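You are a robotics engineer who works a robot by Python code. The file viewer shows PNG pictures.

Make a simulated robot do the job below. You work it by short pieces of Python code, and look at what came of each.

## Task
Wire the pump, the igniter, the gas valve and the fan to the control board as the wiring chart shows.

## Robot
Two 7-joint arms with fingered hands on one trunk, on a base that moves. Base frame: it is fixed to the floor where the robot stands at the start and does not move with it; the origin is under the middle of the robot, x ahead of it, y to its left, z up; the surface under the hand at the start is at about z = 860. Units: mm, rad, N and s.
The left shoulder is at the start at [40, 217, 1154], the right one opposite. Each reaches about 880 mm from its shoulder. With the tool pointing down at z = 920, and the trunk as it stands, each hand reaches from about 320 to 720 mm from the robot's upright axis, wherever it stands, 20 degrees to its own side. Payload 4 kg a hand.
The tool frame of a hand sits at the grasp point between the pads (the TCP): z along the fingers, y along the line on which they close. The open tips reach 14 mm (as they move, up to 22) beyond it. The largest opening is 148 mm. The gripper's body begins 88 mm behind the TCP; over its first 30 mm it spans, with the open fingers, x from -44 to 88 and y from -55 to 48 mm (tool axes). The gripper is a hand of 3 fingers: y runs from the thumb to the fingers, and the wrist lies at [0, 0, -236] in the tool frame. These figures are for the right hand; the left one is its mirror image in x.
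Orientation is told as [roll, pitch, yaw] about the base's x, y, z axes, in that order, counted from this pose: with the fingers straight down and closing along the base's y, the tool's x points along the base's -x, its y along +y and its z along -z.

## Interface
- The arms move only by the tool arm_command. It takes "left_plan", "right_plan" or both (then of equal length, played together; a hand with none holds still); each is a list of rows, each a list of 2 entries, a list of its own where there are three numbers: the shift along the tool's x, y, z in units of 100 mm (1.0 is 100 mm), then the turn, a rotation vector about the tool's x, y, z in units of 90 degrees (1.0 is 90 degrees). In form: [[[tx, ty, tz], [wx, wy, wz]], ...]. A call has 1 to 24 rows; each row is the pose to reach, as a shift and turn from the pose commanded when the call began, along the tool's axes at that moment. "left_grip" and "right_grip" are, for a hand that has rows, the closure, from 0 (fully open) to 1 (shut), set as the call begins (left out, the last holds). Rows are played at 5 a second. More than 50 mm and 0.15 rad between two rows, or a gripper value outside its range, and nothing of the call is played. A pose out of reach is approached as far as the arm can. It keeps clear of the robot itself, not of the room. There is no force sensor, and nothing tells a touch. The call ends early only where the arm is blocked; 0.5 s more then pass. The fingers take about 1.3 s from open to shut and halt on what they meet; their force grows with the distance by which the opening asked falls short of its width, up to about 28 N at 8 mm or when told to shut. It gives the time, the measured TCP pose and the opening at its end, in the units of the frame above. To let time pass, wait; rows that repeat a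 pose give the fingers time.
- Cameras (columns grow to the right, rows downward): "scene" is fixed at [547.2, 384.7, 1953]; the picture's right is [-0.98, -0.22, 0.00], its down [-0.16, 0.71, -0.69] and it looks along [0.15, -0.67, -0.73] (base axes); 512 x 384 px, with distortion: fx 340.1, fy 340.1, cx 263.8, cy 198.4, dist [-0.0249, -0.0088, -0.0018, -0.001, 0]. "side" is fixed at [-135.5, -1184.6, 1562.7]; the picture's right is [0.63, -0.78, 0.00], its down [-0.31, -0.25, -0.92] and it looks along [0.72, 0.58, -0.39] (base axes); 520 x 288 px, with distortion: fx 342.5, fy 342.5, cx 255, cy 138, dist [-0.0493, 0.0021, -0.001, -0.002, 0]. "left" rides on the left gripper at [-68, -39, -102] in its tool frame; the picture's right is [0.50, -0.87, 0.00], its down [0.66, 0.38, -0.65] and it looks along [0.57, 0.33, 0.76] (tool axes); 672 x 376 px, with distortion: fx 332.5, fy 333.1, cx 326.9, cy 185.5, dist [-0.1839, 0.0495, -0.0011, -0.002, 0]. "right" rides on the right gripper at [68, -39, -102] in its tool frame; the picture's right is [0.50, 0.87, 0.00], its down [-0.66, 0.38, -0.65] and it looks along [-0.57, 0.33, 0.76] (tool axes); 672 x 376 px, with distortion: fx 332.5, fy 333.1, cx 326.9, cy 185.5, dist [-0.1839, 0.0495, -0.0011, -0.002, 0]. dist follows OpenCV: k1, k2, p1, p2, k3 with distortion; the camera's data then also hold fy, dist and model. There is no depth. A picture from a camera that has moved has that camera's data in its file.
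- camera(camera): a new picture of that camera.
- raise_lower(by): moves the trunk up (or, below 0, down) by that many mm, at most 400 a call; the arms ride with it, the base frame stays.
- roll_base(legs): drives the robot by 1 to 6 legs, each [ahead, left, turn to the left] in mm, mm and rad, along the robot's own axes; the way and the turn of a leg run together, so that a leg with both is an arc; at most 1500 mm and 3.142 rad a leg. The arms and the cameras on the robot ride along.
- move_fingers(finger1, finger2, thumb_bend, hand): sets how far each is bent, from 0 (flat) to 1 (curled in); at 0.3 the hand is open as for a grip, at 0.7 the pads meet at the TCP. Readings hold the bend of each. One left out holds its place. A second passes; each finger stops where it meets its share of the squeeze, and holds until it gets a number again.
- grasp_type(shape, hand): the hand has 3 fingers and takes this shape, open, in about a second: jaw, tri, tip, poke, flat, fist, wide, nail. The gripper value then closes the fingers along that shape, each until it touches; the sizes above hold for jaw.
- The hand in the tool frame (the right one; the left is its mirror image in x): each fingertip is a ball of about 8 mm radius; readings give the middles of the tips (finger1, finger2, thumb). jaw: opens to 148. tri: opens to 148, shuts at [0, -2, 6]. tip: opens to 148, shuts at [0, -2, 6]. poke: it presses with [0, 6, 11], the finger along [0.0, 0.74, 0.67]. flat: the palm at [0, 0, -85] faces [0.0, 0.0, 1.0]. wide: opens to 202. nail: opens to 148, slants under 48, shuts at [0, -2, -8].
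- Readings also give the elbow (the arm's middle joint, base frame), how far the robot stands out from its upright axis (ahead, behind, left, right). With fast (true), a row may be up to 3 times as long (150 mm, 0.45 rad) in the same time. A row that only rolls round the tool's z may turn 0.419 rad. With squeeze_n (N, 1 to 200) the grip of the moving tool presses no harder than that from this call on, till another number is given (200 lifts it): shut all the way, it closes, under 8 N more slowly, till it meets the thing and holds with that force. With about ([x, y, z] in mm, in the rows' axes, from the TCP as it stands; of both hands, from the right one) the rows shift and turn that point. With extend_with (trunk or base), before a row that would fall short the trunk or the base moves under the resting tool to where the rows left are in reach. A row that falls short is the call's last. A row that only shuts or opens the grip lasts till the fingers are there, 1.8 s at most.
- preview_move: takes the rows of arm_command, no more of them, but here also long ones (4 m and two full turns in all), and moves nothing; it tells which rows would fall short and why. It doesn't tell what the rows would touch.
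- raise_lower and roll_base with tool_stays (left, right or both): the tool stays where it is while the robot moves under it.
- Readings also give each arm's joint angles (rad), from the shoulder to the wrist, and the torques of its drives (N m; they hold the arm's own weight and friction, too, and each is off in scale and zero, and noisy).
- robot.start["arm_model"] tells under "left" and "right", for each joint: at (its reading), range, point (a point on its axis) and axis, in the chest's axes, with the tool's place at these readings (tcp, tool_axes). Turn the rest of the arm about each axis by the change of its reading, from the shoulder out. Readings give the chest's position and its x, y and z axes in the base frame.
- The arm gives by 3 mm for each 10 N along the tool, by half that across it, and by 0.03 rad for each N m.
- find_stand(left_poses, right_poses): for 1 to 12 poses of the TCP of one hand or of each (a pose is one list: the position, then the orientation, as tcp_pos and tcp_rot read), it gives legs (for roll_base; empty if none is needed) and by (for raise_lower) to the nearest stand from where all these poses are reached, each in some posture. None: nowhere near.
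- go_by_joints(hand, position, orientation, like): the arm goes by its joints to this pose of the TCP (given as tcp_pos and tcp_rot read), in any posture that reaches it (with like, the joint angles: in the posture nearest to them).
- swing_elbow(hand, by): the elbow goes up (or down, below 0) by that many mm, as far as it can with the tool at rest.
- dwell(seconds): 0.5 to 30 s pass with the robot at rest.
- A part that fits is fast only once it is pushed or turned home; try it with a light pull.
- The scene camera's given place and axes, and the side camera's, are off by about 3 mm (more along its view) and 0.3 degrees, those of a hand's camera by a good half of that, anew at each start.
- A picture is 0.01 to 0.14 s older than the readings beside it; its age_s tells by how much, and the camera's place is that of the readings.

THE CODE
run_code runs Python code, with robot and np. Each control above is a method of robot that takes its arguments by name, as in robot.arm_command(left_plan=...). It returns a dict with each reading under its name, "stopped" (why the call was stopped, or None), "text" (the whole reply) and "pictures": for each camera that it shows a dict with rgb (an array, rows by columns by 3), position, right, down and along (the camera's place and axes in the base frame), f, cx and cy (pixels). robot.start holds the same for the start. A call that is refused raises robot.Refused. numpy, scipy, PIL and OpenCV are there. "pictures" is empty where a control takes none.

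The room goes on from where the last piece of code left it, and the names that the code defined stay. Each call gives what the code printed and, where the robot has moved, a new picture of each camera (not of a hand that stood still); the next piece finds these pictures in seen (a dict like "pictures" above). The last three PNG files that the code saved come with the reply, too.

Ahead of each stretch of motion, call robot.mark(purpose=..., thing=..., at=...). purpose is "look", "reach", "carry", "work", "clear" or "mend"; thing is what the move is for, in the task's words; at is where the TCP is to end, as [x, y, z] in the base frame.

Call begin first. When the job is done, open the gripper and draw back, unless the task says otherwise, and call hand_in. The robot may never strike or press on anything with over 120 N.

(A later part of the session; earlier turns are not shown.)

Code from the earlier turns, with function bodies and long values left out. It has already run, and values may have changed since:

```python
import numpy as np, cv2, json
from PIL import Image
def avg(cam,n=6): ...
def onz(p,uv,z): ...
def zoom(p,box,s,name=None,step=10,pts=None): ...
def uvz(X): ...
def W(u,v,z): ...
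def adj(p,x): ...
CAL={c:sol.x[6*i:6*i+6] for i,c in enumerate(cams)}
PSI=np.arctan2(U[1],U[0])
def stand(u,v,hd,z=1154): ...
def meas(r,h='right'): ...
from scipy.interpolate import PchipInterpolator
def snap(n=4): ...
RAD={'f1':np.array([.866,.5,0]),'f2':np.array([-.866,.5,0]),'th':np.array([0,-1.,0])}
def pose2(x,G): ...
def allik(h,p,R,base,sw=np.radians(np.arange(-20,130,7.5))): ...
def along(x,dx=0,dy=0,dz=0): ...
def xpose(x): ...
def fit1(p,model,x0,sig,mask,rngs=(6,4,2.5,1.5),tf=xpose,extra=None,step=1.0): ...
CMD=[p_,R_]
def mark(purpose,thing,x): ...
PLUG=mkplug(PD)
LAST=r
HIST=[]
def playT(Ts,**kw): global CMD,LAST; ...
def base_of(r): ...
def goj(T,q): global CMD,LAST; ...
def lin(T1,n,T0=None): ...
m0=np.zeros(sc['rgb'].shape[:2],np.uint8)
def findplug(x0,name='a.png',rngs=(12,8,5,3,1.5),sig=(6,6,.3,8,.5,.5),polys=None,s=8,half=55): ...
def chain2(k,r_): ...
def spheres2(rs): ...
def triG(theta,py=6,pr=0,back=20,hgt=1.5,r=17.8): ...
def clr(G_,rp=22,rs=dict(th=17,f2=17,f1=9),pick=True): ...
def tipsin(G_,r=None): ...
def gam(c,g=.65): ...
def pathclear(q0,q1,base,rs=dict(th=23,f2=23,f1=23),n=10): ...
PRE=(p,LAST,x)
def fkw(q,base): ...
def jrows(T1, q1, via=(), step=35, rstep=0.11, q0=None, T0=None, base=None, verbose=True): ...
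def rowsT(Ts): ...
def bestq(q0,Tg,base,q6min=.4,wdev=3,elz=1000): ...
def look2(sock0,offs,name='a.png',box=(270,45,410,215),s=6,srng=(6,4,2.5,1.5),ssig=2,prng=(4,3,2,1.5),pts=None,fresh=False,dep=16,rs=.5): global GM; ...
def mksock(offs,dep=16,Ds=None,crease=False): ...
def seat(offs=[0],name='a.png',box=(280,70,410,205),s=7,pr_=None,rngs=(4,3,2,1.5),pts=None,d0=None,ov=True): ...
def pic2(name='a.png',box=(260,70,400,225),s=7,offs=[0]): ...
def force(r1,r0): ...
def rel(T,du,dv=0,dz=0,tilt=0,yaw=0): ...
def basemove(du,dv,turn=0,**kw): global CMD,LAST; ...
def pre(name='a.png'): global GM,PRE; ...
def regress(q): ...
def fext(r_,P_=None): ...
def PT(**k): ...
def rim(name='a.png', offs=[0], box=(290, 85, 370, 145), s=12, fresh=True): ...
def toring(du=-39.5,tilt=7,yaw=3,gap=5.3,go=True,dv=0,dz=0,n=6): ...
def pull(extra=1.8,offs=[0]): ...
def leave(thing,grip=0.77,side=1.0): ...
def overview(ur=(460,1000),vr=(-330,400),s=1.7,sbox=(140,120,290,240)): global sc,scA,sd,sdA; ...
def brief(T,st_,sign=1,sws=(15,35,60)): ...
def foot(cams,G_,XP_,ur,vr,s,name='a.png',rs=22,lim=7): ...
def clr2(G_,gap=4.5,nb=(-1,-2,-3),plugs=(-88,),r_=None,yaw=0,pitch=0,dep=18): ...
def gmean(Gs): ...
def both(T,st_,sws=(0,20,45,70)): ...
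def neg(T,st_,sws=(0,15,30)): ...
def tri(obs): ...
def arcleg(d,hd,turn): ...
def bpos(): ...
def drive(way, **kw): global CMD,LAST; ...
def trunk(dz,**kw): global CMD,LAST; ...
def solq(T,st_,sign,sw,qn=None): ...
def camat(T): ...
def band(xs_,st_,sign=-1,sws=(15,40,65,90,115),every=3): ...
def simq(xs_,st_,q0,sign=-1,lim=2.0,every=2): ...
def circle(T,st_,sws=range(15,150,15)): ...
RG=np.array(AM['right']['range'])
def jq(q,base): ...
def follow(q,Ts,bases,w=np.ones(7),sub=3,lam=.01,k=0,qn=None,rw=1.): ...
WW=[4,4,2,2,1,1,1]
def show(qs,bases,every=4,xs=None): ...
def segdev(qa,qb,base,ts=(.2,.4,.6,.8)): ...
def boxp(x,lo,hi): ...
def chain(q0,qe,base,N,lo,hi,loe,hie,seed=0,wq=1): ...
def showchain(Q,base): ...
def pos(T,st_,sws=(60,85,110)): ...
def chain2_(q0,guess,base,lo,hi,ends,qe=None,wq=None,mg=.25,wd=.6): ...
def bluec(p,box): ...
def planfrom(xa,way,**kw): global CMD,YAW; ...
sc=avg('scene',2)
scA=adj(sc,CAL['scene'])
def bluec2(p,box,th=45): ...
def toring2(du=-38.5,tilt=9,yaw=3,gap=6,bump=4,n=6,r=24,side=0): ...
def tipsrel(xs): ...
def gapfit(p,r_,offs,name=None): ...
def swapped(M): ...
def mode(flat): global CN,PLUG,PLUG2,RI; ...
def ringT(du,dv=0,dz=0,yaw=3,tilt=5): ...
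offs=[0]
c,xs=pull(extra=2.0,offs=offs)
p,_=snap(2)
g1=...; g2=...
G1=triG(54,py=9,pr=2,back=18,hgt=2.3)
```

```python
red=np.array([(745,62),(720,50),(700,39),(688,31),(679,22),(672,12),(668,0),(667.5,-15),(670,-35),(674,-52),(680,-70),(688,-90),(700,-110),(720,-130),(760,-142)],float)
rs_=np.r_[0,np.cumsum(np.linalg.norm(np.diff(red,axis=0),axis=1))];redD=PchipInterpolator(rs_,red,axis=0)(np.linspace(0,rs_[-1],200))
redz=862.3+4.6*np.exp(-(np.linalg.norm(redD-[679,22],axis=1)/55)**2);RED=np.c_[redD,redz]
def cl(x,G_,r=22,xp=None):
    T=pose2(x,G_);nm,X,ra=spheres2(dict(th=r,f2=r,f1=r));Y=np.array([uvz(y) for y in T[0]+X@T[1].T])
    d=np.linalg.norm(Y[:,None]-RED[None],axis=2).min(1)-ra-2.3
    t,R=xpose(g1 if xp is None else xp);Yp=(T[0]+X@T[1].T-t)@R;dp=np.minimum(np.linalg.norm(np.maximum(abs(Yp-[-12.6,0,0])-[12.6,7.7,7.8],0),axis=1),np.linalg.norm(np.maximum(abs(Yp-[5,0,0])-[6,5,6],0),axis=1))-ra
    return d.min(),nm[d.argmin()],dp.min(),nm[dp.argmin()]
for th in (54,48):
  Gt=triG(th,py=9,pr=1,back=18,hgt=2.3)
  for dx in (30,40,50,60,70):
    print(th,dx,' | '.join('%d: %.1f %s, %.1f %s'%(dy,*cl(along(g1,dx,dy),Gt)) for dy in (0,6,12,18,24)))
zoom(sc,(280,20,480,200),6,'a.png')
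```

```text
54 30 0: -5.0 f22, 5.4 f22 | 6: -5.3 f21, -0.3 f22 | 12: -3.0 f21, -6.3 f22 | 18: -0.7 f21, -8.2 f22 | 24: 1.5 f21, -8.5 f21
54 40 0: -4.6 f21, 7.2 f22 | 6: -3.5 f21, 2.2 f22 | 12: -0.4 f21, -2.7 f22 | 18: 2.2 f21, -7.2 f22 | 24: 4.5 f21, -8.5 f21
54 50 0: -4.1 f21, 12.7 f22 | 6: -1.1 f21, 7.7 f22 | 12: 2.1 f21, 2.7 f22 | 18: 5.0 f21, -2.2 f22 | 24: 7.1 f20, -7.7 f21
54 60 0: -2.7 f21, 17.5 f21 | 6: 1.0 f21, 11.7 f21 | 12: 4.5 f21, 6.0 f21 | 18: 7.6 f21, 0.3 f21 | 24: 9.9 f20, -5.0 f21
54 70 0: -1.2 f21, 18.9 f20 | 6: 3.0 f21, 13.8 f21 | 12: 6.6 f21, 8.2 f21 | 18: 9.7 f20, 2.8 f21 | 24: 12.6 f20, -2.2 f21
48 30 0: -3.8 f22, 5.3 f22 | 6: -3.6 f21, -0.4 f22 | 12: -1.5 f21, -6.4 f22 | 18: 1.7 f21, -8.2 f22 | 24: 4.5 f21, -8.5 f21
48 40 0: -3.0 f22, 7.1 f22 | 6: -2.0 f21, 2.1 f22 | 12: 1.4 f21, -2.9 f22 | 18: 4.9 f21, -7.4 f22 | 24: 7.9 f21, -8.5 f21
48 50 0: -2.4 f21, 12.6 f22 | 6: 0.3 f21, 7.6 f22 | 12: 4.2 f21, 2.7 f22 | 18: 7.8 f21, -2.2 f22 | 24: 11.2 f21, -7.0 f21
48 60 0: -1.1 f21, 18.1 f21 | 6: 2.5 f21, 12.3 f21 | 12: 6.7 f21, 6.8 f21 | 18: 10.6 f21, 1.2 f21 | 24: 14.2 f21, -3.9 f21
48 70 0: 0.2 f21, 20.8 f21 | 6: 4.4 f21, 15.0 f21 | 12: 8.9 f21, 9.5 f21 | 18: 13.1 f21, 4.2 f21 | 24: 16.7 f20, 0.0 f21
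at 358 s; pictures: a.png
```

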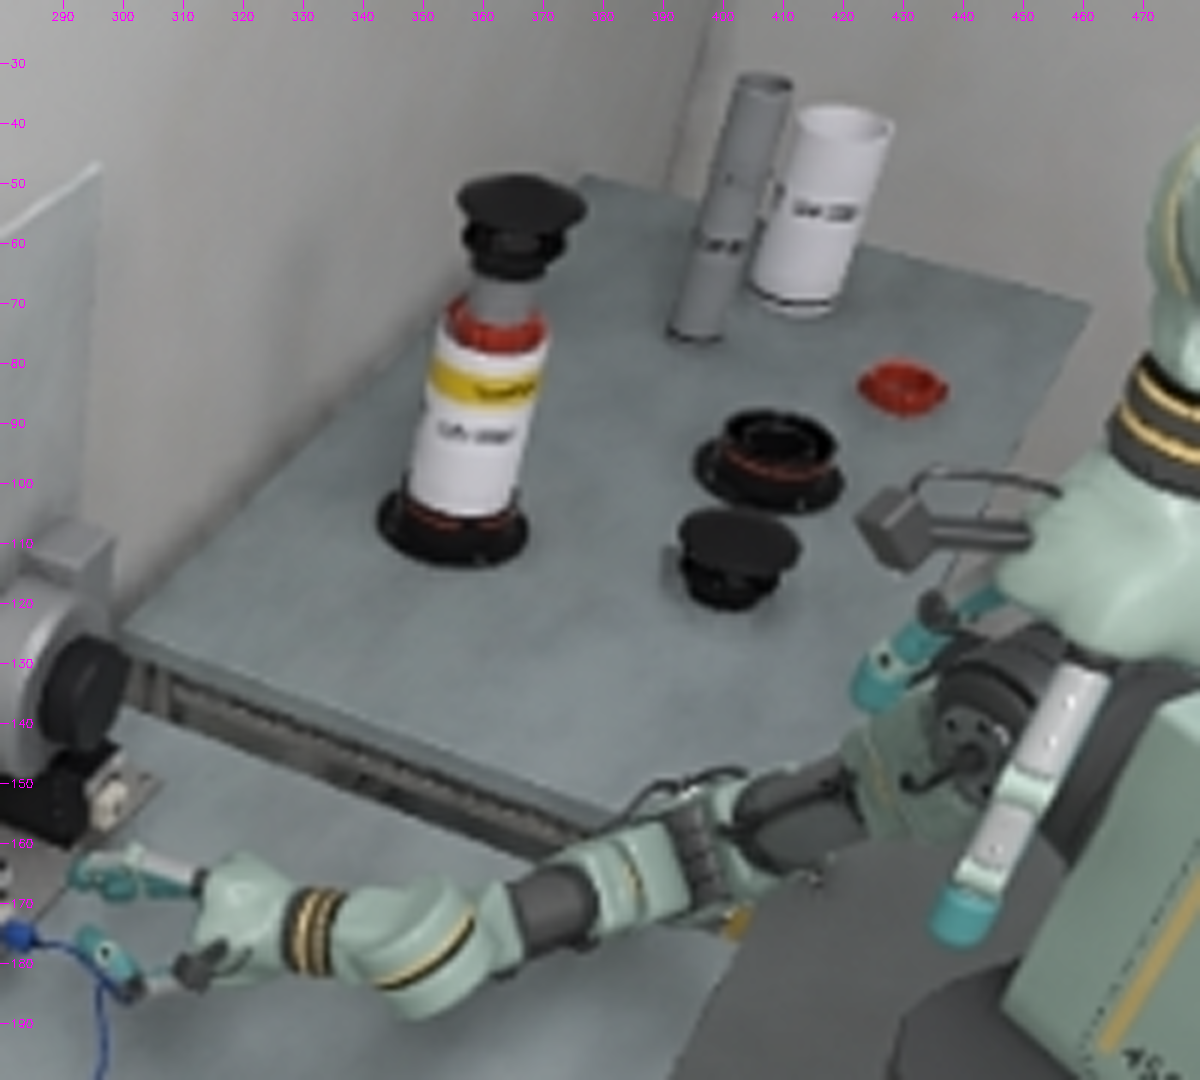

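```python
for nm,px in dict(nl=(300,124),fl=(377,48),fr=(461,70),edge=(380,153),edgeR=(442,108),flue=(355,108),cap=(400,118),ring=(407,98)).items():
    print(nm,[uvz(np.ravel(onz(scA,px,z))).round() for z in (800,860)])
```

```text
nl [array([1132., -956.,  800.]), array([1092., -877.,  860.])]
fl [array([ 1140., -2224.,   800.]), array([ 1100., -2079.,   860.])]
fr [array([  489., -2217.,   800.]), array([  483., -2072.,   860.])]
edge [array([ 645., -961.,  800.]), array([ 630., -882.,  860.])]
edgeR [array([  478., -1605.,   800.]), array([  472., -1492.,   860.])]
flue [array([  933., -1296.,   800.]), array([  903., -1200.,   860.])]
cap [array([  663., -1346.,   800.]), array([  648., -1247.,   860.])]
ring [array([  699., -1598.,   800.]), array([  682., -1485.,   860.])]
at 358 s; pictures: none, as the robot has not moved
```

```python
SKC=np.array([938.2,-182.5,914.9]);DEP=18;offs=[0,-44]
G=triG(55,py=8,pr=2,back=18,hgt=2.4);XP=g1.copy()
def carry(xp,sk,mid):
    return planfrom(xp,[along(xp,0,0,45)]+mid+[np.r_[sk+[-75,0,8],-2,86,-2],np.r_[sk+[-38,0,0],0,90,-2]])
try:
    xs=carry(XP,SKC,[[770,-110,945,-35,35,0]])
except Exception as e: print(e)
print(len(xs))
```

```text
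18
at 358 s; pictures: none, as the robot has not moved
```

```python
import time,itertools
t0=time.time()
Tp=pose2(XP,G);Ts=[pose2(x,G) for x in xs[1::2]]+[pose2(xs[-1],G),pose2(np.r_[SKC+[-6,0,0],0,90,-2],G)];Tr=ringT(-39,0,0,3,9);Ts+=lin(Tr,3,Ts[-1])
def mgn(q): return np.delete(np.minimum(q-RG[:,0],RG[:,1]-q),3).min()
res=[]
for u,v,hd,z in itertools.product((60,140),(-300,-200,-100,0),(0,20,40),(1200,1290)):
    st_=stand(u,v,hd,z)
    for a,q,mg,el in allik('right',Tp[0],Tp[1],st_,np.radians([25,55,85])):
        if abs(q[2])>2.3 or mg<.15 or q[3]<.5 or q[1]>1.5: continue
        qs=follow(q,Ts,st_,WW,sub=2);err=max(np.linalg.norm(fkw(a_,st_)[0]-T[0]) for a_,T in zip(qs,Ts))
        m=min(mgn(a_) for a_ in qs);ez=min(fkw(a_,st_)[2][2] for a_ in qs)
        if err<2 and m>.15: res.append((u,v,hd,z,round(a),q,qs[-4],qs[-1],m,ez,min(abs(a_[5]) for a_ in qs),max(a_[1] for a_ in qs),max(a_[3] for a_ in qs)))
    if time.time()-t0>100: print('cut',u,v,hd);break
for r_ in res: print(r_[:5],r_[5].round(1).tolist(),'->',r_[6].round(1).tolist(),r_[7][4:].round(1).tolist(),'m %.2f ez %.0f q6min %.1f q2max %.1f q4max %.1f'%r_[8:])
```

```text
at 358 s; pictures: none, as the robot has not moved
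```

```python
print(uvz(Tp[0]-236*Tp[1][:,2]).round(),uvz(Ts[-4][0]-236*Ts[-4][1][:,2]).round(),time.time()-t0)
for s_ in [(140,-200,20,1290),(140,-100,20,1290),(140,0,20,1290),(140,100,0,1290),(140,0,40,1290),(140,-100,40,1290)]:
    st_=stand(*s_);print(s_)
    for a,q,mg,el in allik('right',Tp[0],Tp[1],st_,np.radians([25,55,85])):
        if abs(q[2])>2.4 or q[1]>1.6: continue
        qs=follow(q,Ts,st_,WW,sub=2);err=max(np.linalg.norm(fkw(a_,st_)[0]-T[0]) for a_,T in zip(qs,Ts))
        print('  ',round(a),q.round(1).tolist(),'->',qs[-4].round(1).tolist(),'err %.0f m %.2f ez %.0f'%(err,min(mgn(a_) for a_ in qs),min(fkw(a_,st_)[2][2] for a_ in qs)))
```

```text
[ 614.  172. 1016.] [ 725. -331.  954.] 11.516092538833618
(140, -200, 20, 1290)
(140, -100, 20, 1290)
(140, 0, 20, 1290)
(140, 100, 0, 1290)
   25 [0.7, -0.2, -0.9, 1.0, 0.5, -2.6, -2.5] -> [1.0, 0.2, -1.5, 0.0, -0.2, 1.4, -2.8] err 1171 m 0.00 ez 1010
   25 [0.7, -0.2, -0.9, 1.0, 1.6, 2.6, -1.4] -> [1.2, 0.2, -0.6, 0.0, 2.9, -1.4, 0.8] err 1213 m 0.00 ez 1000
   55 [0.9, -0.1, -1.3, 1.0, 1.2, -2.8, -2.0] -> [1.0, 0.3, -1.0, 0.1, -0.5, 1.1, -2.8] err 1301 m 0.00 ez 1082
   55 [0.9, -0.1, -1.3, 1.0, 1.9, 2.8, -1.3] -> [1.2, 0.2, -0.6, 0.0, 2.9, -1.4, 0.8] err 1420 m 0.00 ez 1023
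   85 [1.1, -0.1, -1.8, 1.0, 1.6, -2.5, -1.9] -> [1.3, 0.5, -2.5, 0.8, -1.4, -1.0, 0.3] err 69 m 0.00 ez 1101
   85 [1.1, -0.1, -1.8, 1.0, 2.7, 2.5, -0.8] -> [0.7, 0.5, -0.7, 0.9, 2.7, -0.7, 1.1] err 82 m 0.05 ez 1009
(140, 0, 40, 1290)
(140, -100, 40, 1290)
at 358 s; pictures: none, as the robot has not moved
```

```python
def best(T,st_,sws=(0,30,60,90,110)):
    sol=[s for s in allik('right',T[0],T[1],st_,np.radians(sws)) if abs(s[1][2])<2.4 and s[1][1]<1.55 and s[2]>.15 and s[1][3]>.45 and s[3][2]>950]
    if not sol: return '   -    '
    s=min(sol,key=lambda s:abs(s[1][5]));return '%3d:%.1f%s'%(s[0]+.1,abs(s[1][5]),''.join(sorted(set('+' if t[1][5]>0 else '-' for t in sol if t[0]==s[0]))).ljust(2))
for nm,g in (('g1',g1),('g2',g2)):
  T=pose2(g,G);print(nm,'wrist',uvz(T[0]-236*T[1][:,2]).round())
  for z in (1230,1320):
    for u in (40,150):
      for hd in (-20,10,40):
        print(z,u,hd,' '.join(best(T,stand(u,v,hd,z)).ljust(9) for v in (0,100,200,300,400,500,600)))
```

```text
g1 wrist [ 614.  172. 1016.]
1230 40 -20    -         -         -         -         -         -         -     
1230 40 10    -      110:2.2-    0:2.1+  110:2.1-  110:1.9-    0:1.6+-   0:1.3+-
1230 40 40 110:2.5-  110:2.5-  110:2.4-  110:2.3-  110:2.1-  110:1.7-   30:1.5+-
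1230 150 -20    -         -      110:2.2-  110:2.1-  110:1.9-    0:1.6+-   0:1.3+-
1230 150 10 110:2.5-  110:2.5-  110:2.5-  110:2.5-  110:2.3-  110:2.0-  110:1.7- 
1230 150 40 110:2.7-     -         -         -      110:2.4+-  90:2.1+-  60:1.7+-
1320 40 -20    -         -         -         -         -         -         -     
1320 40 10    -         -        0:1.8+    0:1.7+    0:1.5+-   0:1.3+-   0:1.0+-
1320 40 40 110:2.2-    0:2.2+    0:2.0+    0:1.7+-   0:1.5+-   0:1.3+-   0:1.0+-
1320 150 -20    -         -         -      110:1.9-    0:1.5+-   0:1.3+-   0:1.0+-
1320 150 10  90:2.4-  110:2.3-    0:2.1+    0:1.9+    0:1.7+-   0:1.4+-   0:1.2+-
1320 150 40 110:2.4-  110:2.5-    0:2.2+    0:1.8+-   0:1.5+-   0:1.3+-   0:1.1+-
g2 wrist [ 563.  163. 1016.]
1230 40 -20    -         -         -      110:2.2-    0:2.1+    0:1.8+    0:1.5+ 
1230 40 10 110:2.7-  110:2.6-  110:2.6-  110:2.6-  110:2.4-  110:2.2-  110:1.9- 
1230 40 40 110:2.6+- 110:2.7-     -         -      110:2.5-   90:2.4+-  90:2.0- 
1230 150 -20    -         -      110:2.6-  110:2.6-  110:2.4-  110:2.2-  110:1.9- 
1230 150 10 110:2.7+  110:2.6+- 110:2.7-     -         -      110:2.5-  110:2.1- 
1230 150 40 110:2.4+- 110:2.5+-    -         -         -       60:2.6+-  60:2.1+ 
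1320 40 -20    -         -         -         -        0:1.7+     -         -     
1320 40 10    -      110:2.4-  110:2.3-    0:2.3+    0:2.0+    0:1.7+-   0:1.5+-
1320 40 40 110:2.4+- 110:2.4-  110:2.5-    0:2.2+    0:1.9+-   0:1.6+-   0:1.4+-
1320 150 -20    -         -      110:2.3-  110:2.3-    0:2.0+    0:1.8+    0:1.5+-
1320 150 10 110:2.4+- 110:2.4+- 110:2.4-    0:2.5+-   0:2.1+    0:1.8+-   0:1.5+-
1320 150 40 110:2.3+- 110:2.3+- 110:2.5-    0:2.2+    0:1.8+-   0:1.5+-   0:1.3+-
at 358 s; pictures: none, as the robot has not moved
```

```python
G=triG(55,py=4,pr=2,back=18,hgt=2.4)
def R2(a): a=np.radians(a);return np.array([[np.cos(a),-np.sin(a)],[np.sin(a),np.cos(a)]])
def back_search(g,sk,S2s,P2s,sws=(20,55,90),signs=(1,),tmax=80):
    out=[];t0=time.time()
    xi=np.r_[sk+[-38,0,0],0,90,-2.8];Ti=pose2(xi,G)
    for s2 in S2s:
        st_=stand(*s2)
        for a,q,mg,el in allik('right',Ti[0],Ti[1],st_,np.radians(sws)):
            if np.sign(q[5]) not in signs or abs(q[2])>2.3 or mg<.2 or q[1]>1.45 or el[2]<945: continue
            Tin=pose2(np.r_[sk+[-4,0,0],0,90,-2.8],G);qf=follow(q,[Tin]+lin(ringT(-39,0,0,3,9),3,Tin)+[ringT(-25,0,0,3,9)],st_,WW,sub=2)
            if min(mgn(k) for k in qf)<.12 or min(abs(k[5]) for k in qf)<.25 or min(k[3] for k in qf)<.5: continue
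            for P2 in P2s:
                D=P2[2]-g[3];b1=g[:2]-R2(-D)@(np.array(P2[:2])-s2[:2])
                if b1[0]>160 or b1[0]<-50: continue
                xa=np.r_[P2[:2],867.9,P2[2],0,0];xu=along(xa,0,0,55);xm=np.r_[sk+[-75,0,8],0,86,-2.8]
                xs_=[xm]+[xm+(xu-xm)*k for k in np.linspace(0,1,7)[1:]]+[xa];Ts=[pose2(x,G) for x in xs_]
                qs=follow(q,Ts,st_,WW,sub=2);F=[fkw(k,st_) for k in qs];err=max(np.linalg.norm(f[0]-T[0]) for f,T in zip(F,Ts))
                m=min(mgn(k) for k in qs);ez=min(f[2][2] for f in F)
                if err<2 and m>.15 and min(k[3] for k in qs)>.5 and ez>945 and max(k[1] for k in qs)<1.5:
                    out.append(dict(s2=s2,sw=round(a),P2=P2,s1=(round(b1[0]),round(b1[1]),round(s2[2]-D),s2[3]),qp=qs[-1],qi=q,qr=qf[-1],m=m,ez=ez,q6=min(abs(k[5]) for k in qs),trav=np.linalg.norm(b1-s2[:2])))
        if time.time()-t0>tmax: print('cut at',s2);break
    return out
def lst(out,n=25,key=lambda o:o['trav']):
    for o in sorted(out,key=key)[:n]: print(o['s1'],'->',o['s2'],o['P2'],'sw',o['sw'],o['qp'].round(1).tolist(),'->',o['qi'].round(1).tolist(),'m %.2f ez %.0f q6min %.1f trav %.0f'%(o['m'],o['ez'],o['q6'],o['trav']))
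S2s=[(140,v,hd,z) for v in (-200,-280,-360) for hd in (30,57) for z in (1230,1300)]
P2s=[(u,v,y) for u in (700,770) for v in (-20,-150) for y in (-30,-10,10)]
out=back_search(g1,SKC,S2s,P2s);print(len(out));lst(out,40)
```

```text
25
(56, 120, 1, 1230) -> (140, -200, 30, 1230) (770, -20, -30) sw 90 [1.1, -0.0, -1.4, 0.9, 2.5, 2.4, -1.0] -> [0.6, 1.0, -1.1, 1.6, 2.1, 0.6, 1.5] m 0.21 ez 1052 q6min 0.7 trav 331
(56, 120, 1, 1300) -> (140, -200, 30, 1300) (770, -20, -30) sw 90 [1.0, -0.2, -1.3, 0.6, 2.5, 2.0, -0.8] -> [0.6, 0.9, -1.1, 1.3, 1.7, 0.6, 1.8] m 0.24 ez 1084 q6min 0.7 trav 331
(103, 60, 1, 1300) -> (140, -360, 30, 1300) (700, -150, -30) sw 55 [0.9, -0.2, -1.2, 0.7, 2.2, 2.3, -1.0] -> [0.6, 0.4, -0.8, 1.1, 1.9, 0.4, 1.3] m 0.16 ez 1028 q6min 0.6 trav 422
(80, 164, 1, 1230) -> (140, -280, 30, 1230) (770, -150, -30) sw 90 [1.2, 0.1, -1.6, 1.2, 2.6, 2.5, -0.9] -> [0.8, 0.8, -1.4, 1.5, 2.2, 0.8, 1.3] m 0.17 ez 1065 q6min 0.9 trav 448
(80, 164, 1, 1300) -> (140, -280, 30, 1300) (770, -150, -30) sw 90 [1.0, 0.1, -1.5, 1.0, 2.6, 2.3, -0.8] -> [0.7, 0.7, -1.4, 1.3, 1.9, 0.7, 1.6] m 0.23 ez 1097 q6min 0.8 trav 448
(42, 94, 1, 1230) -> (140, -360, 30, 1230) (770, -150, -30) sw 55 [1.1, -0.2, -1.2, 0.7, 2.3, 2.2, -1.1] -> [0.6, 0.5, -0.8, 1.4, 2.4, 0.5, 0.8] m 0.21 ez 976 q6min 0.7 trav 464
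(130, 225, -19, 1230) -> (140, -280, 30, 1230) (700, -20, -10) sw 90 [1.2, -0.1, -1.7, 1.2, 2.7, 2.4, -0.9] -> [0.8, 0.8, -1.4, 1.5, 2.2, 0.8, 1.3] m 0.20 ez 1065 q6min 0.9 trav 505
(130, 225, -19, 1300) -> (140, -280, 30, 1300) (700, -20, -10) sw 90 [1.0, -0.1, -1.6, 1.0, 2.6, 2.1, -0.8] -> [0.7, 0.7, -1.4, 1.3, 1.9, 0.7, 1.6] m 0.24 ez 1097 q6min 0.8 trav 505
(144, 330, -19, 1230) -> (140, -200, 30, 1230) (770, -20, -10) sw 90 [1.1, 0.2, -1.5, 1.4, 2.5, 2.3, -1.1] -> [0.6, 1.0, -1.1, 1.6, 2.1, 0.6, 1.5] m 0.19 ez 1064 q6min 0.7 trav 530
(144, 330, -19, 1300) -> (140, -200, 30, 1300) (770, -20, -10) sw 90 [0.9, 0.1, -1.5, 1.2, 2.5, 2.1, -0.9] -> [0.6, 0.9, -1.1, 1.3, 1.7, 0.6, 1.8] m 0.27 ez 1091 q6min 0.7 trav 530
(70, 172, 8, 1300) -> (140, -360, 57, 1300) (700, -20, -10) sw 55 [0.7, 0.1, -0.8, 1.1, 1.9, 2.3, -1.3] -> [-0.1, 0.6, -0.1, 1.5, 2.1, 0.5, 1.0] m 0.26 ez 1001 q6min 0.6 trav 536
(84, 277, -19, 1230) -> (140, -280, 30, 1230) (770, -20, -10) sw 55 [1.0, -0.1, -1.2, 1.0, 2.4, 2.1, -1.1] -> [0.4, 0.6, -0.6, 1.5, 2.6, 0.4, 0.7] m 0.20 ez 972 q6min 0.6 trav 560
(84, 277, 8, 1300) -> (140, -280, 57, 1300) (770, -20, -10) sw 90 [0.6, 0.4, -0.8, 1.4, 2.0, 2.3, -1.3] -> [-0.2, 1.0, -0.3, 1.6, 1.8, 0.7, 1.5] m 0.24 ez 1032 q6min 0.9 trav 560
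(24, 224, 8, 1230) -> (140, -360, 57, 1230) (770, -20, -10) sw 55 [0.8, 0.2, -0.8, 1.2, 2.0, 2.4, -1.4] -> [-0.1, 0.7, 0.0, 1.7, 2.5, 0.6, 0.6] m 0.23 ez 956 q6min 0.8 trav 596
(24, 224, 8, 1230) -> (140, -360, 57, 1230) (770, -20, -10) sw 90 [0.9, 0.3, -1.0, 1.2, 2.1, 2.4, -1.3] -> [0.1, 1.1, -0.6, 1.7, 2.1, 1.0, 1.2] m 0.17 ez 1010 q6min 1.1 trav 596
(24, 224, 8, 1300) -> (140, -360, 57, 1300) (770, -20, -10) sw 55 [0.8, 0.1, -0.7, 0.9, 2.1, 2.1, -1.1] -> [-0.1, 0.6, -0.1, 1.5, 2.1, 0.5, 1.0] m 0.44 ez 1012 q6min 0.6 trav 596
(24, 224, 8, 1300) -> (140, -360, 57, 1300) (770, -20, -10) sw 90 [0.8, 0.2, -1.0, 0.9, 2.3, 2.1, -1.0] -> [0.1, 1.0, -0.7, 1.5, 1.9, 0.9, 1.4] m 0.45 ez 1057 q6min 1.0 trav 596
(121, 310, -19, 1230) -> (140, -360, 30, 1230) (770, -150, -10) sw 55 [1.0, 0.1, -1.3, 1.2, 2.4, 2.3, -1.2] -> [0.6, 0.5, -0.8, 1.4, 2.4, 0.5, 0.8] m 0.24 ez 976 q6min 0.7 trav 670
(121, 310, -19, 1300) -> (140, -360, 30, 1300) (770, -150, -10) sw 55 [0.9, 0.0, -1.3, 1.0, 2.4, 2.0, -1.0] -> [0.6, 0.4, -0.8, 1.1, 1.9, 0.4, 1.3] m 0.32 ez 1028 q6min 0.6 trav 670
(121, 310, 8, 1300) -> (140, -360, 57, 1300) (770, -150, -10) sw 55 [0.5, 0.5, -0.7, 1.6, 1.9, 2.4, -1.4] -> [-0.1, 0.6, -0.1, 1.5, 2.1, 0.5, 1.0] m 0.17 ez 1012 q6min 0.6 trav 670
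(149, 439, -39, 1300) -> (140, -360, 30, 1300) (770, -20, 10) sw 55 [1.0, -0.2, -1.4, 0.6, 2.7, 1.4, -0.9] -> [0.6, 0.4, -0.8, 1.1, 1.9, 0.4, 1.3] m 0.17 ez 1028 q6min 0.6 trav 799
(149, 439, -12, 1230) -> (140, -360, 57, 1230) (770, -20, 10) sw 55 [0.7, 0.4, -0.8, 1.5, 2.2, 2.2, -1.4] -> [-0.1, 0.7, 0.0, 1.7, 2.5, 0.6, 0.6] m 0.23 ez 956 q6min 0.8 trav 799
(149, 439, -12, 1230) -> (140, -360, 57, 1230) (770, -20, 10) sw 90 [0.8, 0.5, -1.0, 1.5, 2.3, 2.2, -1.3] -> [0.1, 1.1, -0.6, 1.7, 2.1, 1.0, 1.2] m 0.24 ez 1013 q6min 1.1 trav 799
(149, 439, -12, 1300) -> (140, -360, 57, 1300) (770, -20, 10) sw 55 [0.6, 0.4, -0.8, 1.4, 2.2, 1.9, -1.2] -> [-0.1, 0.6, -0.1, 1.5, 2.1, 0.5, 1.0] m 0.32 ez 1012 q6min 0.6 trav 799
(149, 439, -12, 1300) -> (140, -360, 57, 1300) (770, -20, 10) sw 90 [0.7, 0.4, -1.0, 1.4, 2.4, 1.9, -1.1] -> [0.1, 1.0, -0.7, 1.5, 1.9, 0.9, 1.4] m 0.30 ez 1056 q6min 1.0 trav 799
at 358 s; pictures: none, as the robot has not moved
```

```python
S1=(45,205,8,1293);st1=stand(*S1);XP=g1.copy();YAW=XP[3]
for hv in [(-28,0,35),(0,0,45),(20,5,45),(40,10,40),(62,12,35),(62,12,60)]:
    T=pose2(along(XP,*hv),G);t,R=xpose(XP)
    P_=np.array([t+R@np.array(a) for a in [(10,0,0),(-12,0,0),(-30,0,0)]]);L_=(P_-T[0])@T[1]
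    c=np.array([68,-39,-102]);d=L_-c;px=np.c_[327+332.5*(d@[.5,.87,0])/(d@[-.57,.33,.76]),185+333*(d@[-.66,.38,-.65])/(d@[-.57,.33,.76])]
    print(hv,px.round().tolist(),np.linalg.norm(d[1]).round())
Th=pose2(along(XP,20,5,45),G)
for sw in (45,60,75):
    s=solq(Th,st1,1,sw,np.array([.8,.2,-1,1,2.3,2.1,-1]));print(sw,s[1].round(2),uvz(s[3]).round())
q1=solq(Th,st1,1,60,np.array([.8,.2,-1,1,2.3,2.1,-1]))[1]
pathclear(np.array(LAST['right_joint angles']),q1,st1)
Image.fromarray(PRE[0]['rgb']).resize((1344,752)).save('a.png')
```

```text
(-28, 0, 35) [[311.0, 86.0], [290.0, 114.0], [273.0, 140.0]] 180.0
(0, 0, 45) [[273.0, 123.0], [250.0, 154.0], [230.0, 182.0]] 176.0
(20, 5, 45) [[259.0, 158.0], [235.0, 191.0], [213.0, 221.0]] 172.0
(40, 10, 40) [[249.0, 195.0], [224.0, 232.0], [201.0, 266.0]] 167.0
(62, 12, 35) [[232.0, 236.0], [204.0, 279.0], [178.0, 317.0]] 162.0
(62, 12, 60) [[207.0, 227.0], [180.0, 265.0], [156.0, 298.0]] 184.0
45 [ 0.82  0.22 -0.84  1.14  2.02  2.35 -1.33] [ 399.  -24. 1064.]
60 [ 0.93  0.29 -1.1   1.14  2.25  2.39 -1.19] [ 418.  -42. 1092.]
75 [ 1.05  0.33 -1.37  1.14  2.53  2.35 -1.  ] [ 435.  -52. 1124.]
  tcp [ 529. -319.  988.] low 93 th0 umax 549 th2 elbow [ 106. -231. 1006.]
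  tcp [ 604. -192.  931.] low 43 th1 umax 627 f12 elbow [ 137. -213.  993.]
  tcp [647. -60. 936.] low 48 f21 umax 669 f12 elbow [ 169. -194.  985.]
  tcp [670.  37. 988.] low 87 f20 umax 690 f22 elbow [ 203. -175.  982.]
  tcp [ 688.   80. 1056.] low 86 wrist umax 712 f22 elbow [ 238. -156.  984.]
  tcp [ 713.   75. 1107.] low 86 wrist umax 738 f22 elbow [ 272. -136.  991.]
  tcp [ 744.   42. 1120.] low 91 wrist umax 767 f22 elbow [ 305. -117. 1002.]
  tcp [ 770.    5. 1093.] low 99 wrist umax 790 th2 elbow [ 337.  -97. 1018.]
  tcp [ 777.  -23. 1037.] low 110 wrist umax 802 th2 elbow [ 367.  -78. 1039.]
  tcp [754. -33. 974.] low 78 f20 umax 784 th1 elbow [ 394.  -60. 1063.]
  tcp [701. -22. 926.] low 44 th1 umax 758 cam elbow [ 418.  -42. 1092.]
at 358 s; pictures: a.png
```

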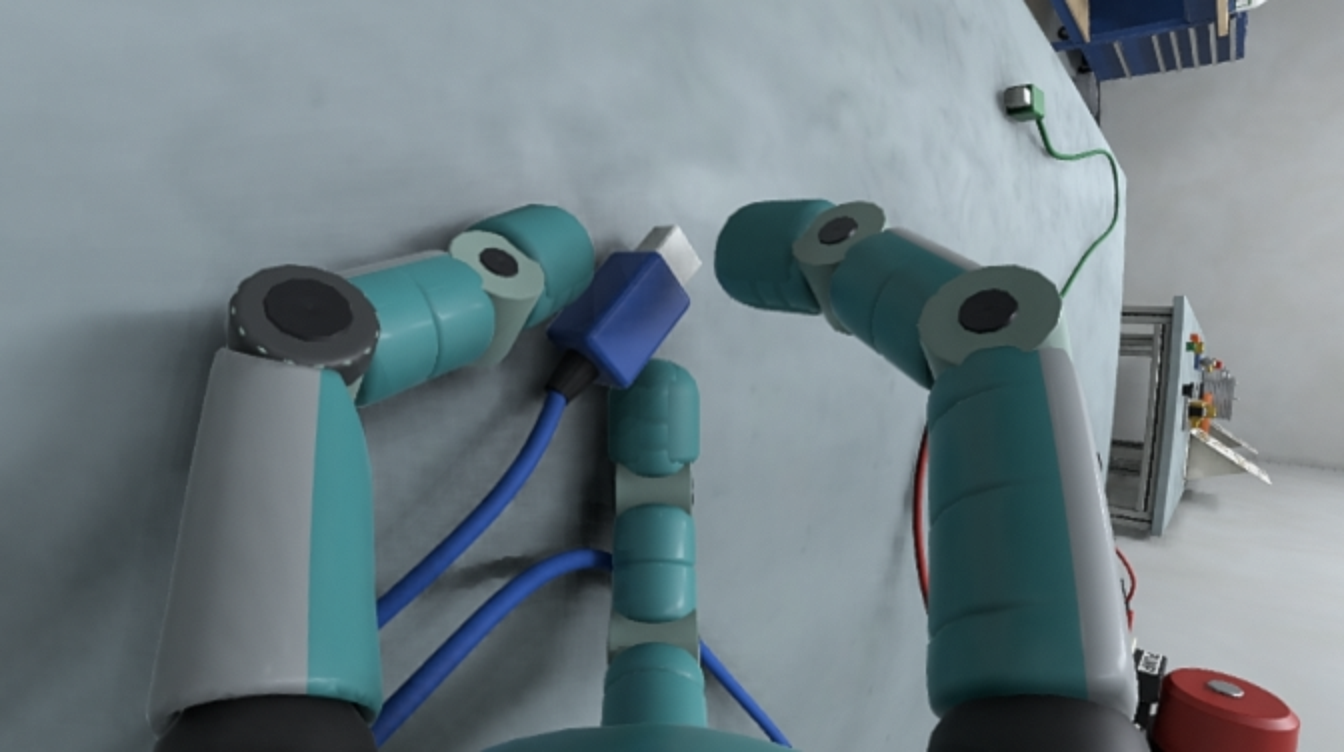

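```python
S1=(32,245,6,1293);st1=stand(*S1)
Th=pose2(along(XP,50,11,27),G)
b=bpos();lg=arcleg(np.array(S1[:2])-b[:2],PSI+np.radians(b[2]),S1[2]-b[2]);print(lg)
# where hand, elbow and base go on that arc
bs=base_of(LAST);q0=np.array(LAST['right_joint angles'])
for k in np.linspace(0,1,6):
    t=lg[2]*k;d=(np.array([[np.sin(t),-(1-np.cos(t))],[1-np.cos(t),np.sin(t)]])/lg[2])@np.array(lg[:2]);p=np.array(bs[:2])+R2(np.degrees(bs[2]))@d
    x,R,el,wr=fkw(q0,(p[0],p[1],bs[2]+t,bs[3]));print(uvz(np.r_[p,0]).round(),uvz(x).round(),uvz(el).round(),uvz(wr).round())
robot.mark(purpose='reach',thing='green lead plug (for board socket D)',at=Th[0].round(1).tolist())
r=drive([S1[:3]])
```

```text
[272.5598238929984, 661.7672189716028, -0.8937958168615835]
[ 143. -438.    0.] [ 855. -414.  988.] [ 512. -677. 1006.] [ 629. -427. 1052.]
[  72. -314.    0.] [ 778. -417.  988.] [ 393. -614. 1006.] [ 552. -390. 1052.]
[  24. -179.    0.] [ 700. -406.  988.] [ 287. -532. 1006.] [ 484. -339. 1052.]
[  2. -38.   0.] [ 626. -382.  988.] [ 197. -432. 1006.] [ 425. -277. 1052.]
[  4. 105.   0.] [ 558. -344.  988.] [ 127. -318. 1006.] [ 378. -206. 1052.]
[ 32. 245.   0.] [ 497. -295.  988.] [  78. -192. 1006.] [ 345. -127. 1052.]
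base None [  30.69  240.65    6.3  1294.4 ] tcp [ 501. -298.  982.] t 362.6
at 363 s; pictures: scene, right, left, side
```

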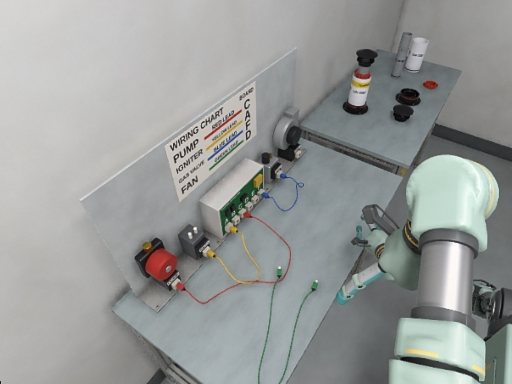

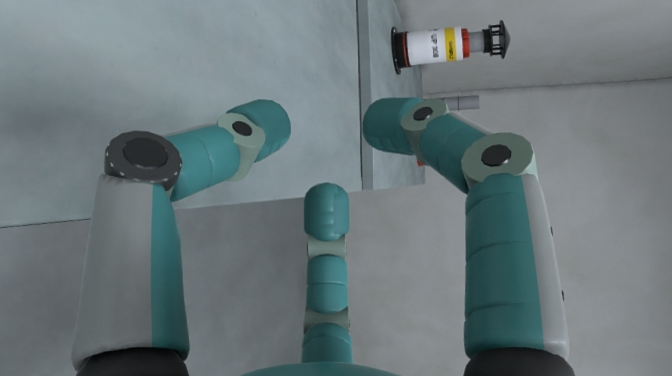

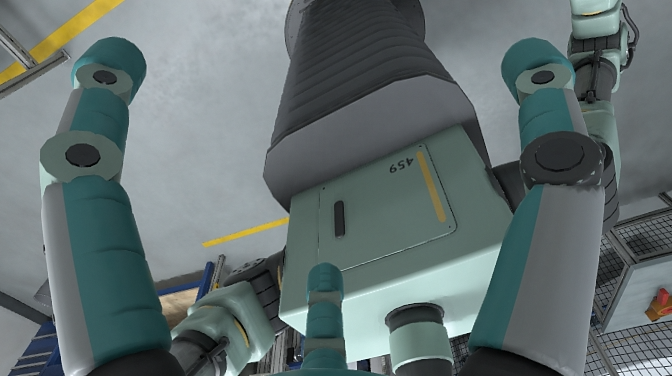

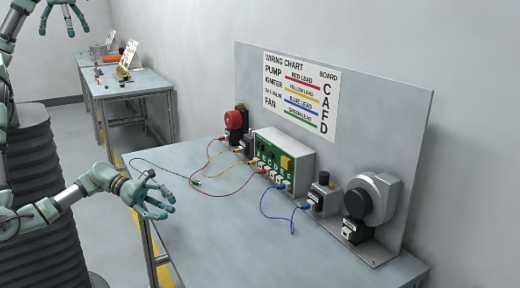

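```python
st1=base_of(LAST);qn=np.array([.8,.2,-1,1,2.3,2.1,-1])
for sw in (45,60):
    s=solq(Th,st1,1,sw,qn);print(sw,s[1].round(2),uvz(s[3]).round())
q1=solq(Th,st1,1,55,qn)[1]
pathclear(np.array(LAST['right_joint angles']),q1,st1)
qs=follow(q1,[pose2(x,G) for x in (along(XP,64,12,0),along(XP,0,0,0),along(XP,0,0,50))],st1,WW);show(qs,st1,1)
sd=avg('side',6);sdA=adj(sd,CAL['side']);zoom(sd,(115,135,235,215),10,'a.png')
```

```text
45 [ 0.87  0.21 -0.8   0.89  2.24  1.96 -1.12] [ 390.    5. 1080.]
60 [ 0.95  0.27 -1.06  0.89  2.47  1.99 -1.01] [ 402.  -10. 1101.]
  tcp [ 499. -297.  989.] low 95 th0 umax 520 th2 elbow [  79. -197. 1007.]
  tcp [ 572. -188.  920.] low 33 th1 umax 596 f12 elbow [ 110. -179.  994.]
  tcp [623. -70. 908.] low 22 f21 umax 646 f12 elbow [ 143. -160.  986.]
  tcp [659.  22. 942.] low 46 f20 umax 679 f12 elbow [ 178. -141.  982.]
  tcp [691.  69. 995.] low 70 wrist umax 711 f22 elbow [ 213. -122.  984.]
  tcp [ 725.   71. 1040.] low 66 wrist umax 747 f22 elbow [ 248. -102.  990.]
  tcp [ 760.   44. 1056.] low 68 wrist umax 781 f22 elbow [ 282.  -83. 1002.]
  tcp [ 787.    5. 1038.] low 75 wrist umax 806 th2 elbow [ 315.  -63. 1018.]
  tcp [792. -29. 996.] low 83 f20 umax 817 th2 elbow [ 346.  -43. 1039.]
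  tcp [770. -47. 946.] low 52 f21 umax 800 th1 elbow [ 373.  -24. 1065.]
  tcp [722. -44. 908.] low 26 th1 umax 779 cam elbow [ 398.   -5. 1094.]
   [739. -71. 868. -59.   0.   0.] [ 0.9  0.2 -0.9  0.7  2.4  1.8 -0.9] elbow [ 399.   12. 1093.] wrist [ 645.  118. 1016.]
   [696. -23. 868. -59.   0.   0.] [ 0.9  0.2 -1.   1.   2.3  2.1 -1. ] elbow [ 383.    1. 1073.] wrist [ 602.  166. 1016.]
   [696. -23. 918. -59.   0.   0.] [ 0.9  0.3 -1.1  1.2  2.2  2.3 -1.2] elbow [ 393.  -19. 1090.] wrist [ 602.  166. 1066.]
at 363 s; pictures: a.png
```

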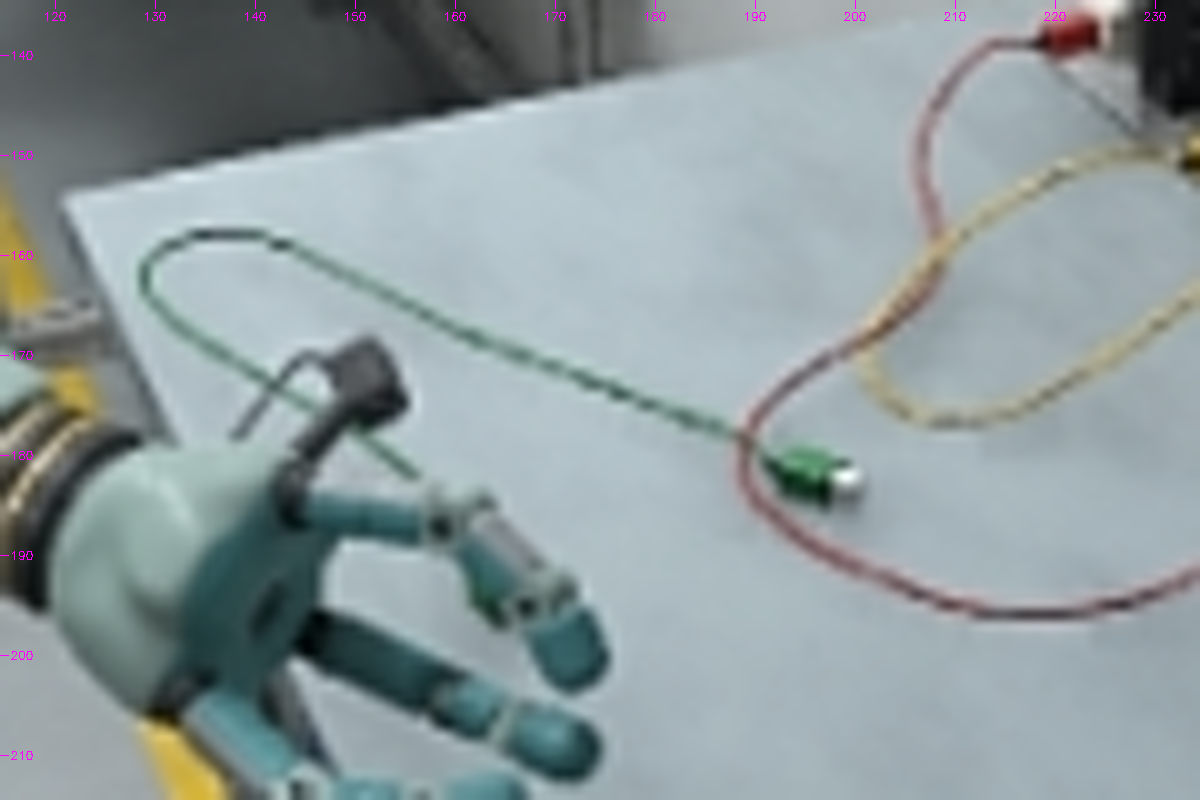

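```python
pts_=[uvz(onz(sdA,p_,862.3)) for p_ in [(190,179),(170,172),(160,167.5),(150,162.5),(143,159),(137,157.8),(131,159),(129,162),(132,166.5),(140,172),(150,177.5),(156,182)]]
print(np.round(pts_)[:,:2].tolist(),np.linalg.norm(np.diff(np.array(pts_+[np.array([562,-15,862])]),axis=0),axis=1).sum())
Tu=(CMD[0]+W(15,35,45),CMD[1]);qu=follow(np.array(LAST['right_joint angles']),[Tu],st1,WW)[-1]
pathclear(qu,q1,st1)
```

```text
[[682.0, 36.0], [628.0, 134.0], [602.0, 196.0], [576.0, 265.0], [557.0, 316.0], [536.0, 342.0], [509.0, 343.0], [494.0, 316.0], [497.0, 265.0], [517.0, 197.0], [542.0, 128.0], [554.0, 80.0]] 738.7740273593247
  tcp [ 516. -263. 1027.] low 133 th0 umax 537 th2 elbow [ 116. -183.  997.]
  tcp [ 595. -149.  964.] low 76 th1 umax 620 f12 elbow [ 145. -166.  989.]
  tcp [642. -27. 952.] low 68 f21 umax 665 f12 elbow [ 176. -149.  986.]
  tcp [670.  67. 985.] low 91 f20 umax 690 f12 elbow [ 207. -131.  986.]
  tcp [ 696.  114. 1037.] low 108 wrist umax 718 f22 elbow [ 238. -113.  990.]
  tcp [ 729.  115. 1081.] low 101 wrist umax 752 f22 elbow [268. -95. 998.]
  tcp [ 767.   83. 1093.] low 97 wrist umax 788 f22 elbow [ 298.  -76. 1010.]
  tcp [ 797.   36. 1069.] low 98 wrist umax 814 th2 elbow [ 326.  -58. 1026.]
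  tcp [ 804.   -8. 1017.] low 102 wrist umax 827 th2 elbow [ 353.  -40. 1045.]
  tcp [778. -38. 956.] low 62 f20 umax 807 th1 elbow [ 377.  -23. 1068.]
  tcp [722. -44. 908.] low 26 th1 umax 779 cam elbow [ 398.   -5. 1094.]
at 363 s; pictures: none, as the robot has not moved
```

```python
robot.mark(purpose='reach',thing='green lead plug (for board socket D)',at=Th[0].round(1).tolist())
playT(lin(Tu,2),right_grip=0.80)
try:
    goj(Th,q1);YAW=XP[3]
    x,c=findplug(XP,polys=[])
except robot.Refused as e: print('refused',e)
```

```text
cmd-meas [ 0.84 -2.96 -0.8 ] tips [[19.3, 10.8, 5.8], [-18.2, 10.9, 5.8], [0.6, -23.4, 6.2]] tau [5.76, 10.5, 3.52, 6.94, -0.89, -0.07, 0.09] t 363.6
goj None cmd-meas [ 0.57 -0.69  0.02] q [0.894, 0.253, -0.894, 0.942, 2.304, 2.023, -1.105] elbow [ 395.   -5. 1085.] tips [[20.4, 11.8, 6.9], [-20.2, 11.1, 5.9], [0.6, -23.4, 6.2]] t 370.0
plug [696.56 -22.59 868.84 -58.86   0.02   0.02] 205 0.43
at 370 s; pictures: scene, right, side, a.png
```

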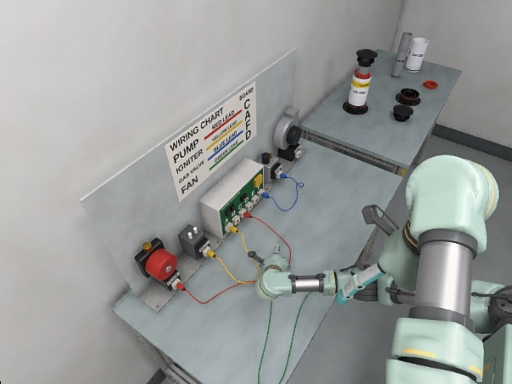

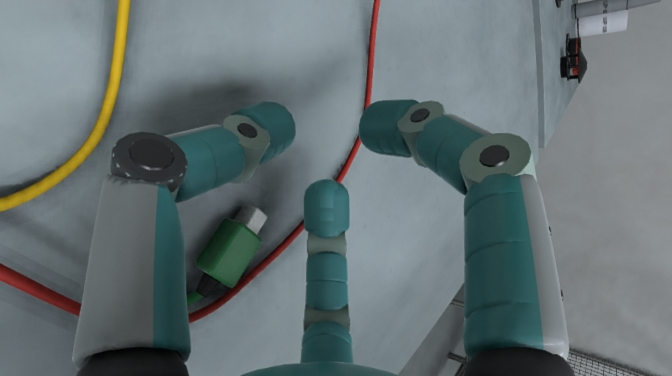

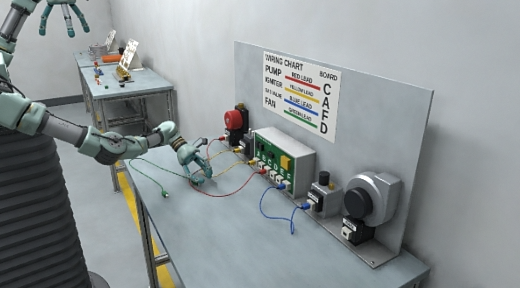

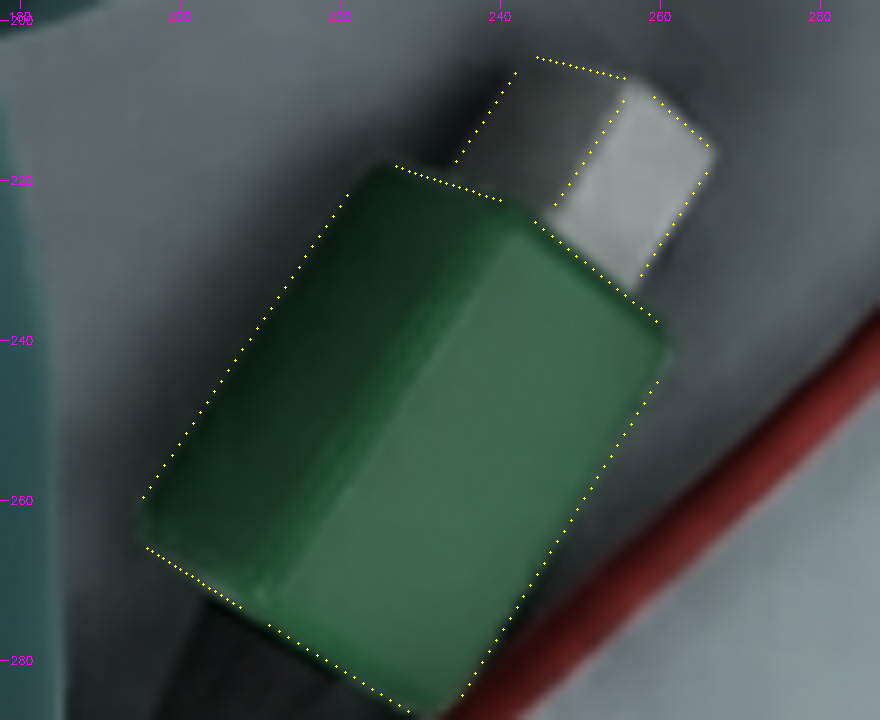

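```python
XP=np.r_[x[:2],868.3,x[3],0,0]
foot([c],G,along(XP,64,12,0),(620,790),(-120,70),6);print()
im=np.array(Image.open('a.png'));s=6
for p_ in RED[::3]: cv2.circle(im,(int((70-p_[1])*s),int((790-p_[0])*s)),2,(0,255,255),-1)
Image.fromarray(im).save('a.png')
for d in [(64,12,0),(66,14,0),(55,9,0),(45,4,0),(35,1,0),(20,0,0),(0,0,0)]: print(d,'%.1f %s, %.1f %s'%cl(along(XP,*d),G,23,XP))
clr(G,rp=23)
```

```text
f21 [685.4 -49.3 874.9] 6.1 | f21 [689.1 -52.9 872.7] 4.1 | f21 [692.8 -56.4 870.5] 2.0 | f22 [692.8 -56.4 870.5] 2.0 | f22 [696.2 -57.6 870.4] 1.9 | f22 [699.5 -58.7 870.2] 1.9 | f22 [702.9 -59.9 870.1] 1.8 | f22 [706.3 -61.1 869.9] 1.8 | f22 [709.7 -62.2 869.8] 1.7 | f22 [713.1 -63.4 869.6] 1.6 | th1 [751.4 -10.  874.4] 5.4 | th1 [752.  -15.2 872.3] 3.5 | th1 [752.6 -20.3 870.2] 1.6 | th1 [753.2 -25.4 868.1] -0.4 | th2 [753.2 -25.4 868.1] -0.4 | th2 [752.1 -28.9 868.2] -0.3 | th2 [751.1 -32.3 868.2] -0.1 | th2 [750.1 -35.7 868.2] -0.0 | th2 [749.  -39.2 868.3] 0.1 | th2 [748.  -42.6 868.3] 0.2 | th2 [747.  -46.  868.3] 0.3 | 
(64, 12, 0) 4.8 f21, 11.1 f21
(66, 14, 0) 6.2 f21, 9.8 f21
(55, 9, 0) 1.4 f21, 10.8 f22
(45, 4, 0) -3.1 f21, 8.6 f22
(35, 1, 0) -4.2 f22, 6.2 f22
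(20, 0, 0) -5.0 f22, 4.1 f22
(0, 0, 0) -5.9 f22, 4.1 f22
{'tab': '-1.0 th1', 'twL': '-7.2 th1', 'twR': '-3.5 f21', 'own': '4.1 f22', 'TAB': '7.3 f20', 'WR': 15, 'OWNH': '-0.0 f12', 'HOUS': '-3.2 f11', 'BRD': '14.8 f11', 'P88': '-1.4 f10'}
at 370 s; pictures: a.png
```

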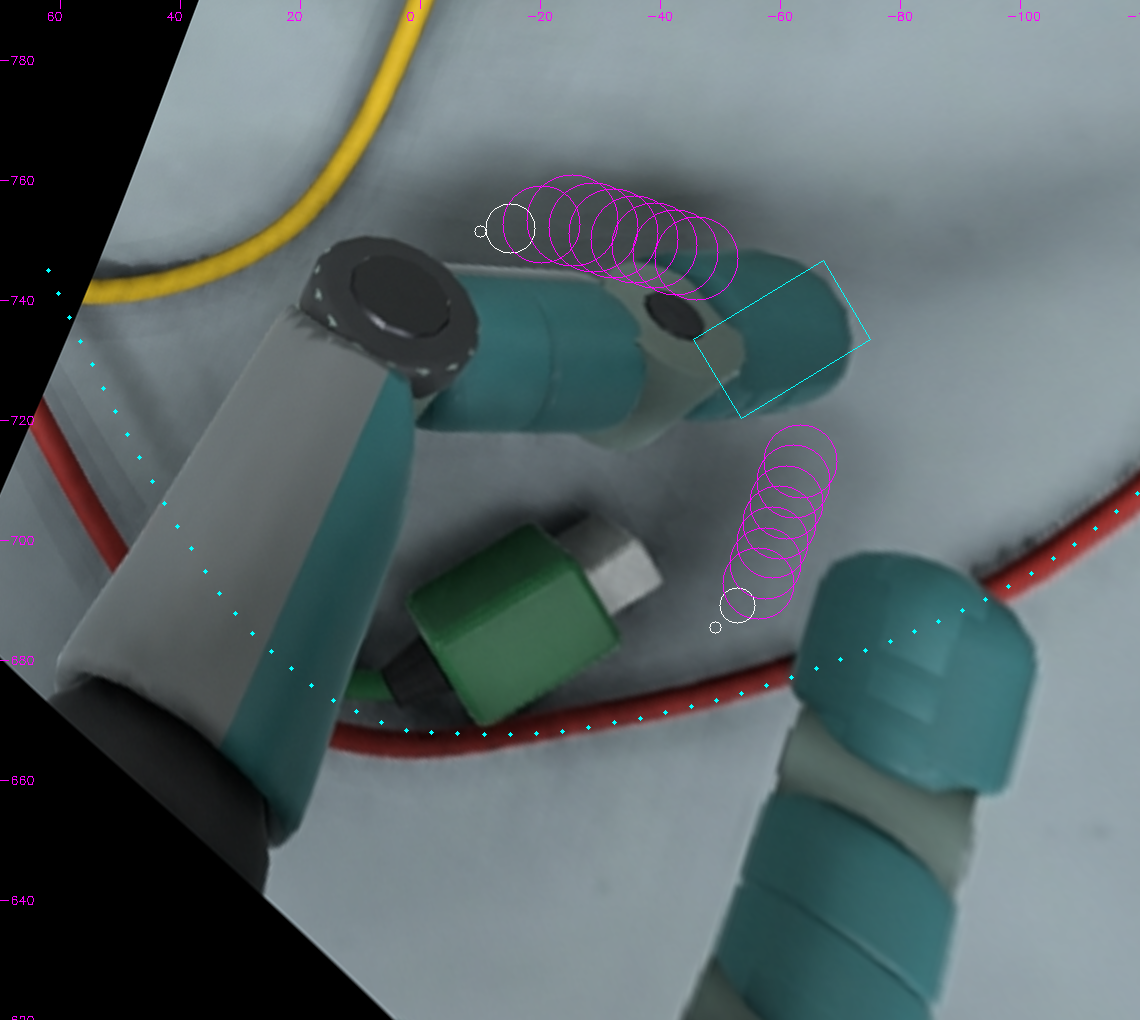

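```python
for k,h in enumerate(HIST[-14:]): print(k,h[1]['time_s'],h[1]['right_fingertips'],np.round(h[2],1))
r_=HIST[-1][1]
for th,bk in ((55,18),(55,19.5),(57,19),(60,19)):
    Gt=triG(th,py=0,pr=0,back=bk,hgt=2.8);print(th,bk,end=' ')
    clr2(Gt,gap=6,nb=(-1,-2,1),plugs=(-88,44),r_=r_,pitch=-2.8)
    nm,X,ra=spheres2(dict(th=23,f2=23,f1=23));Gt=triG(th,py=4,pr=0.5,back=bk,hgt=2.8);Y=Gt[0]+X@Gt[1].T;h=Y[:,2]+7.9-ra;print('   pick lows',{n:round(h[nm==n].min(),1) for n in ('th1','th2','f21','f22')})
```

```text
Traceback (most recent call last):
  File "code292", line 1, in <module>
    for k,h in enumerate(HIST[-14:]): print(k,h[1]['time_s'],h[1]['right_fingertips'],np.round(h[2],1))
                                                                                      ~~~~~~~~^^^^^^^^
TypeError: unsupported operand type(s) for *: 'NoneType' and 'float'
at 370 s; pictures: none, as the robot has not moved
```

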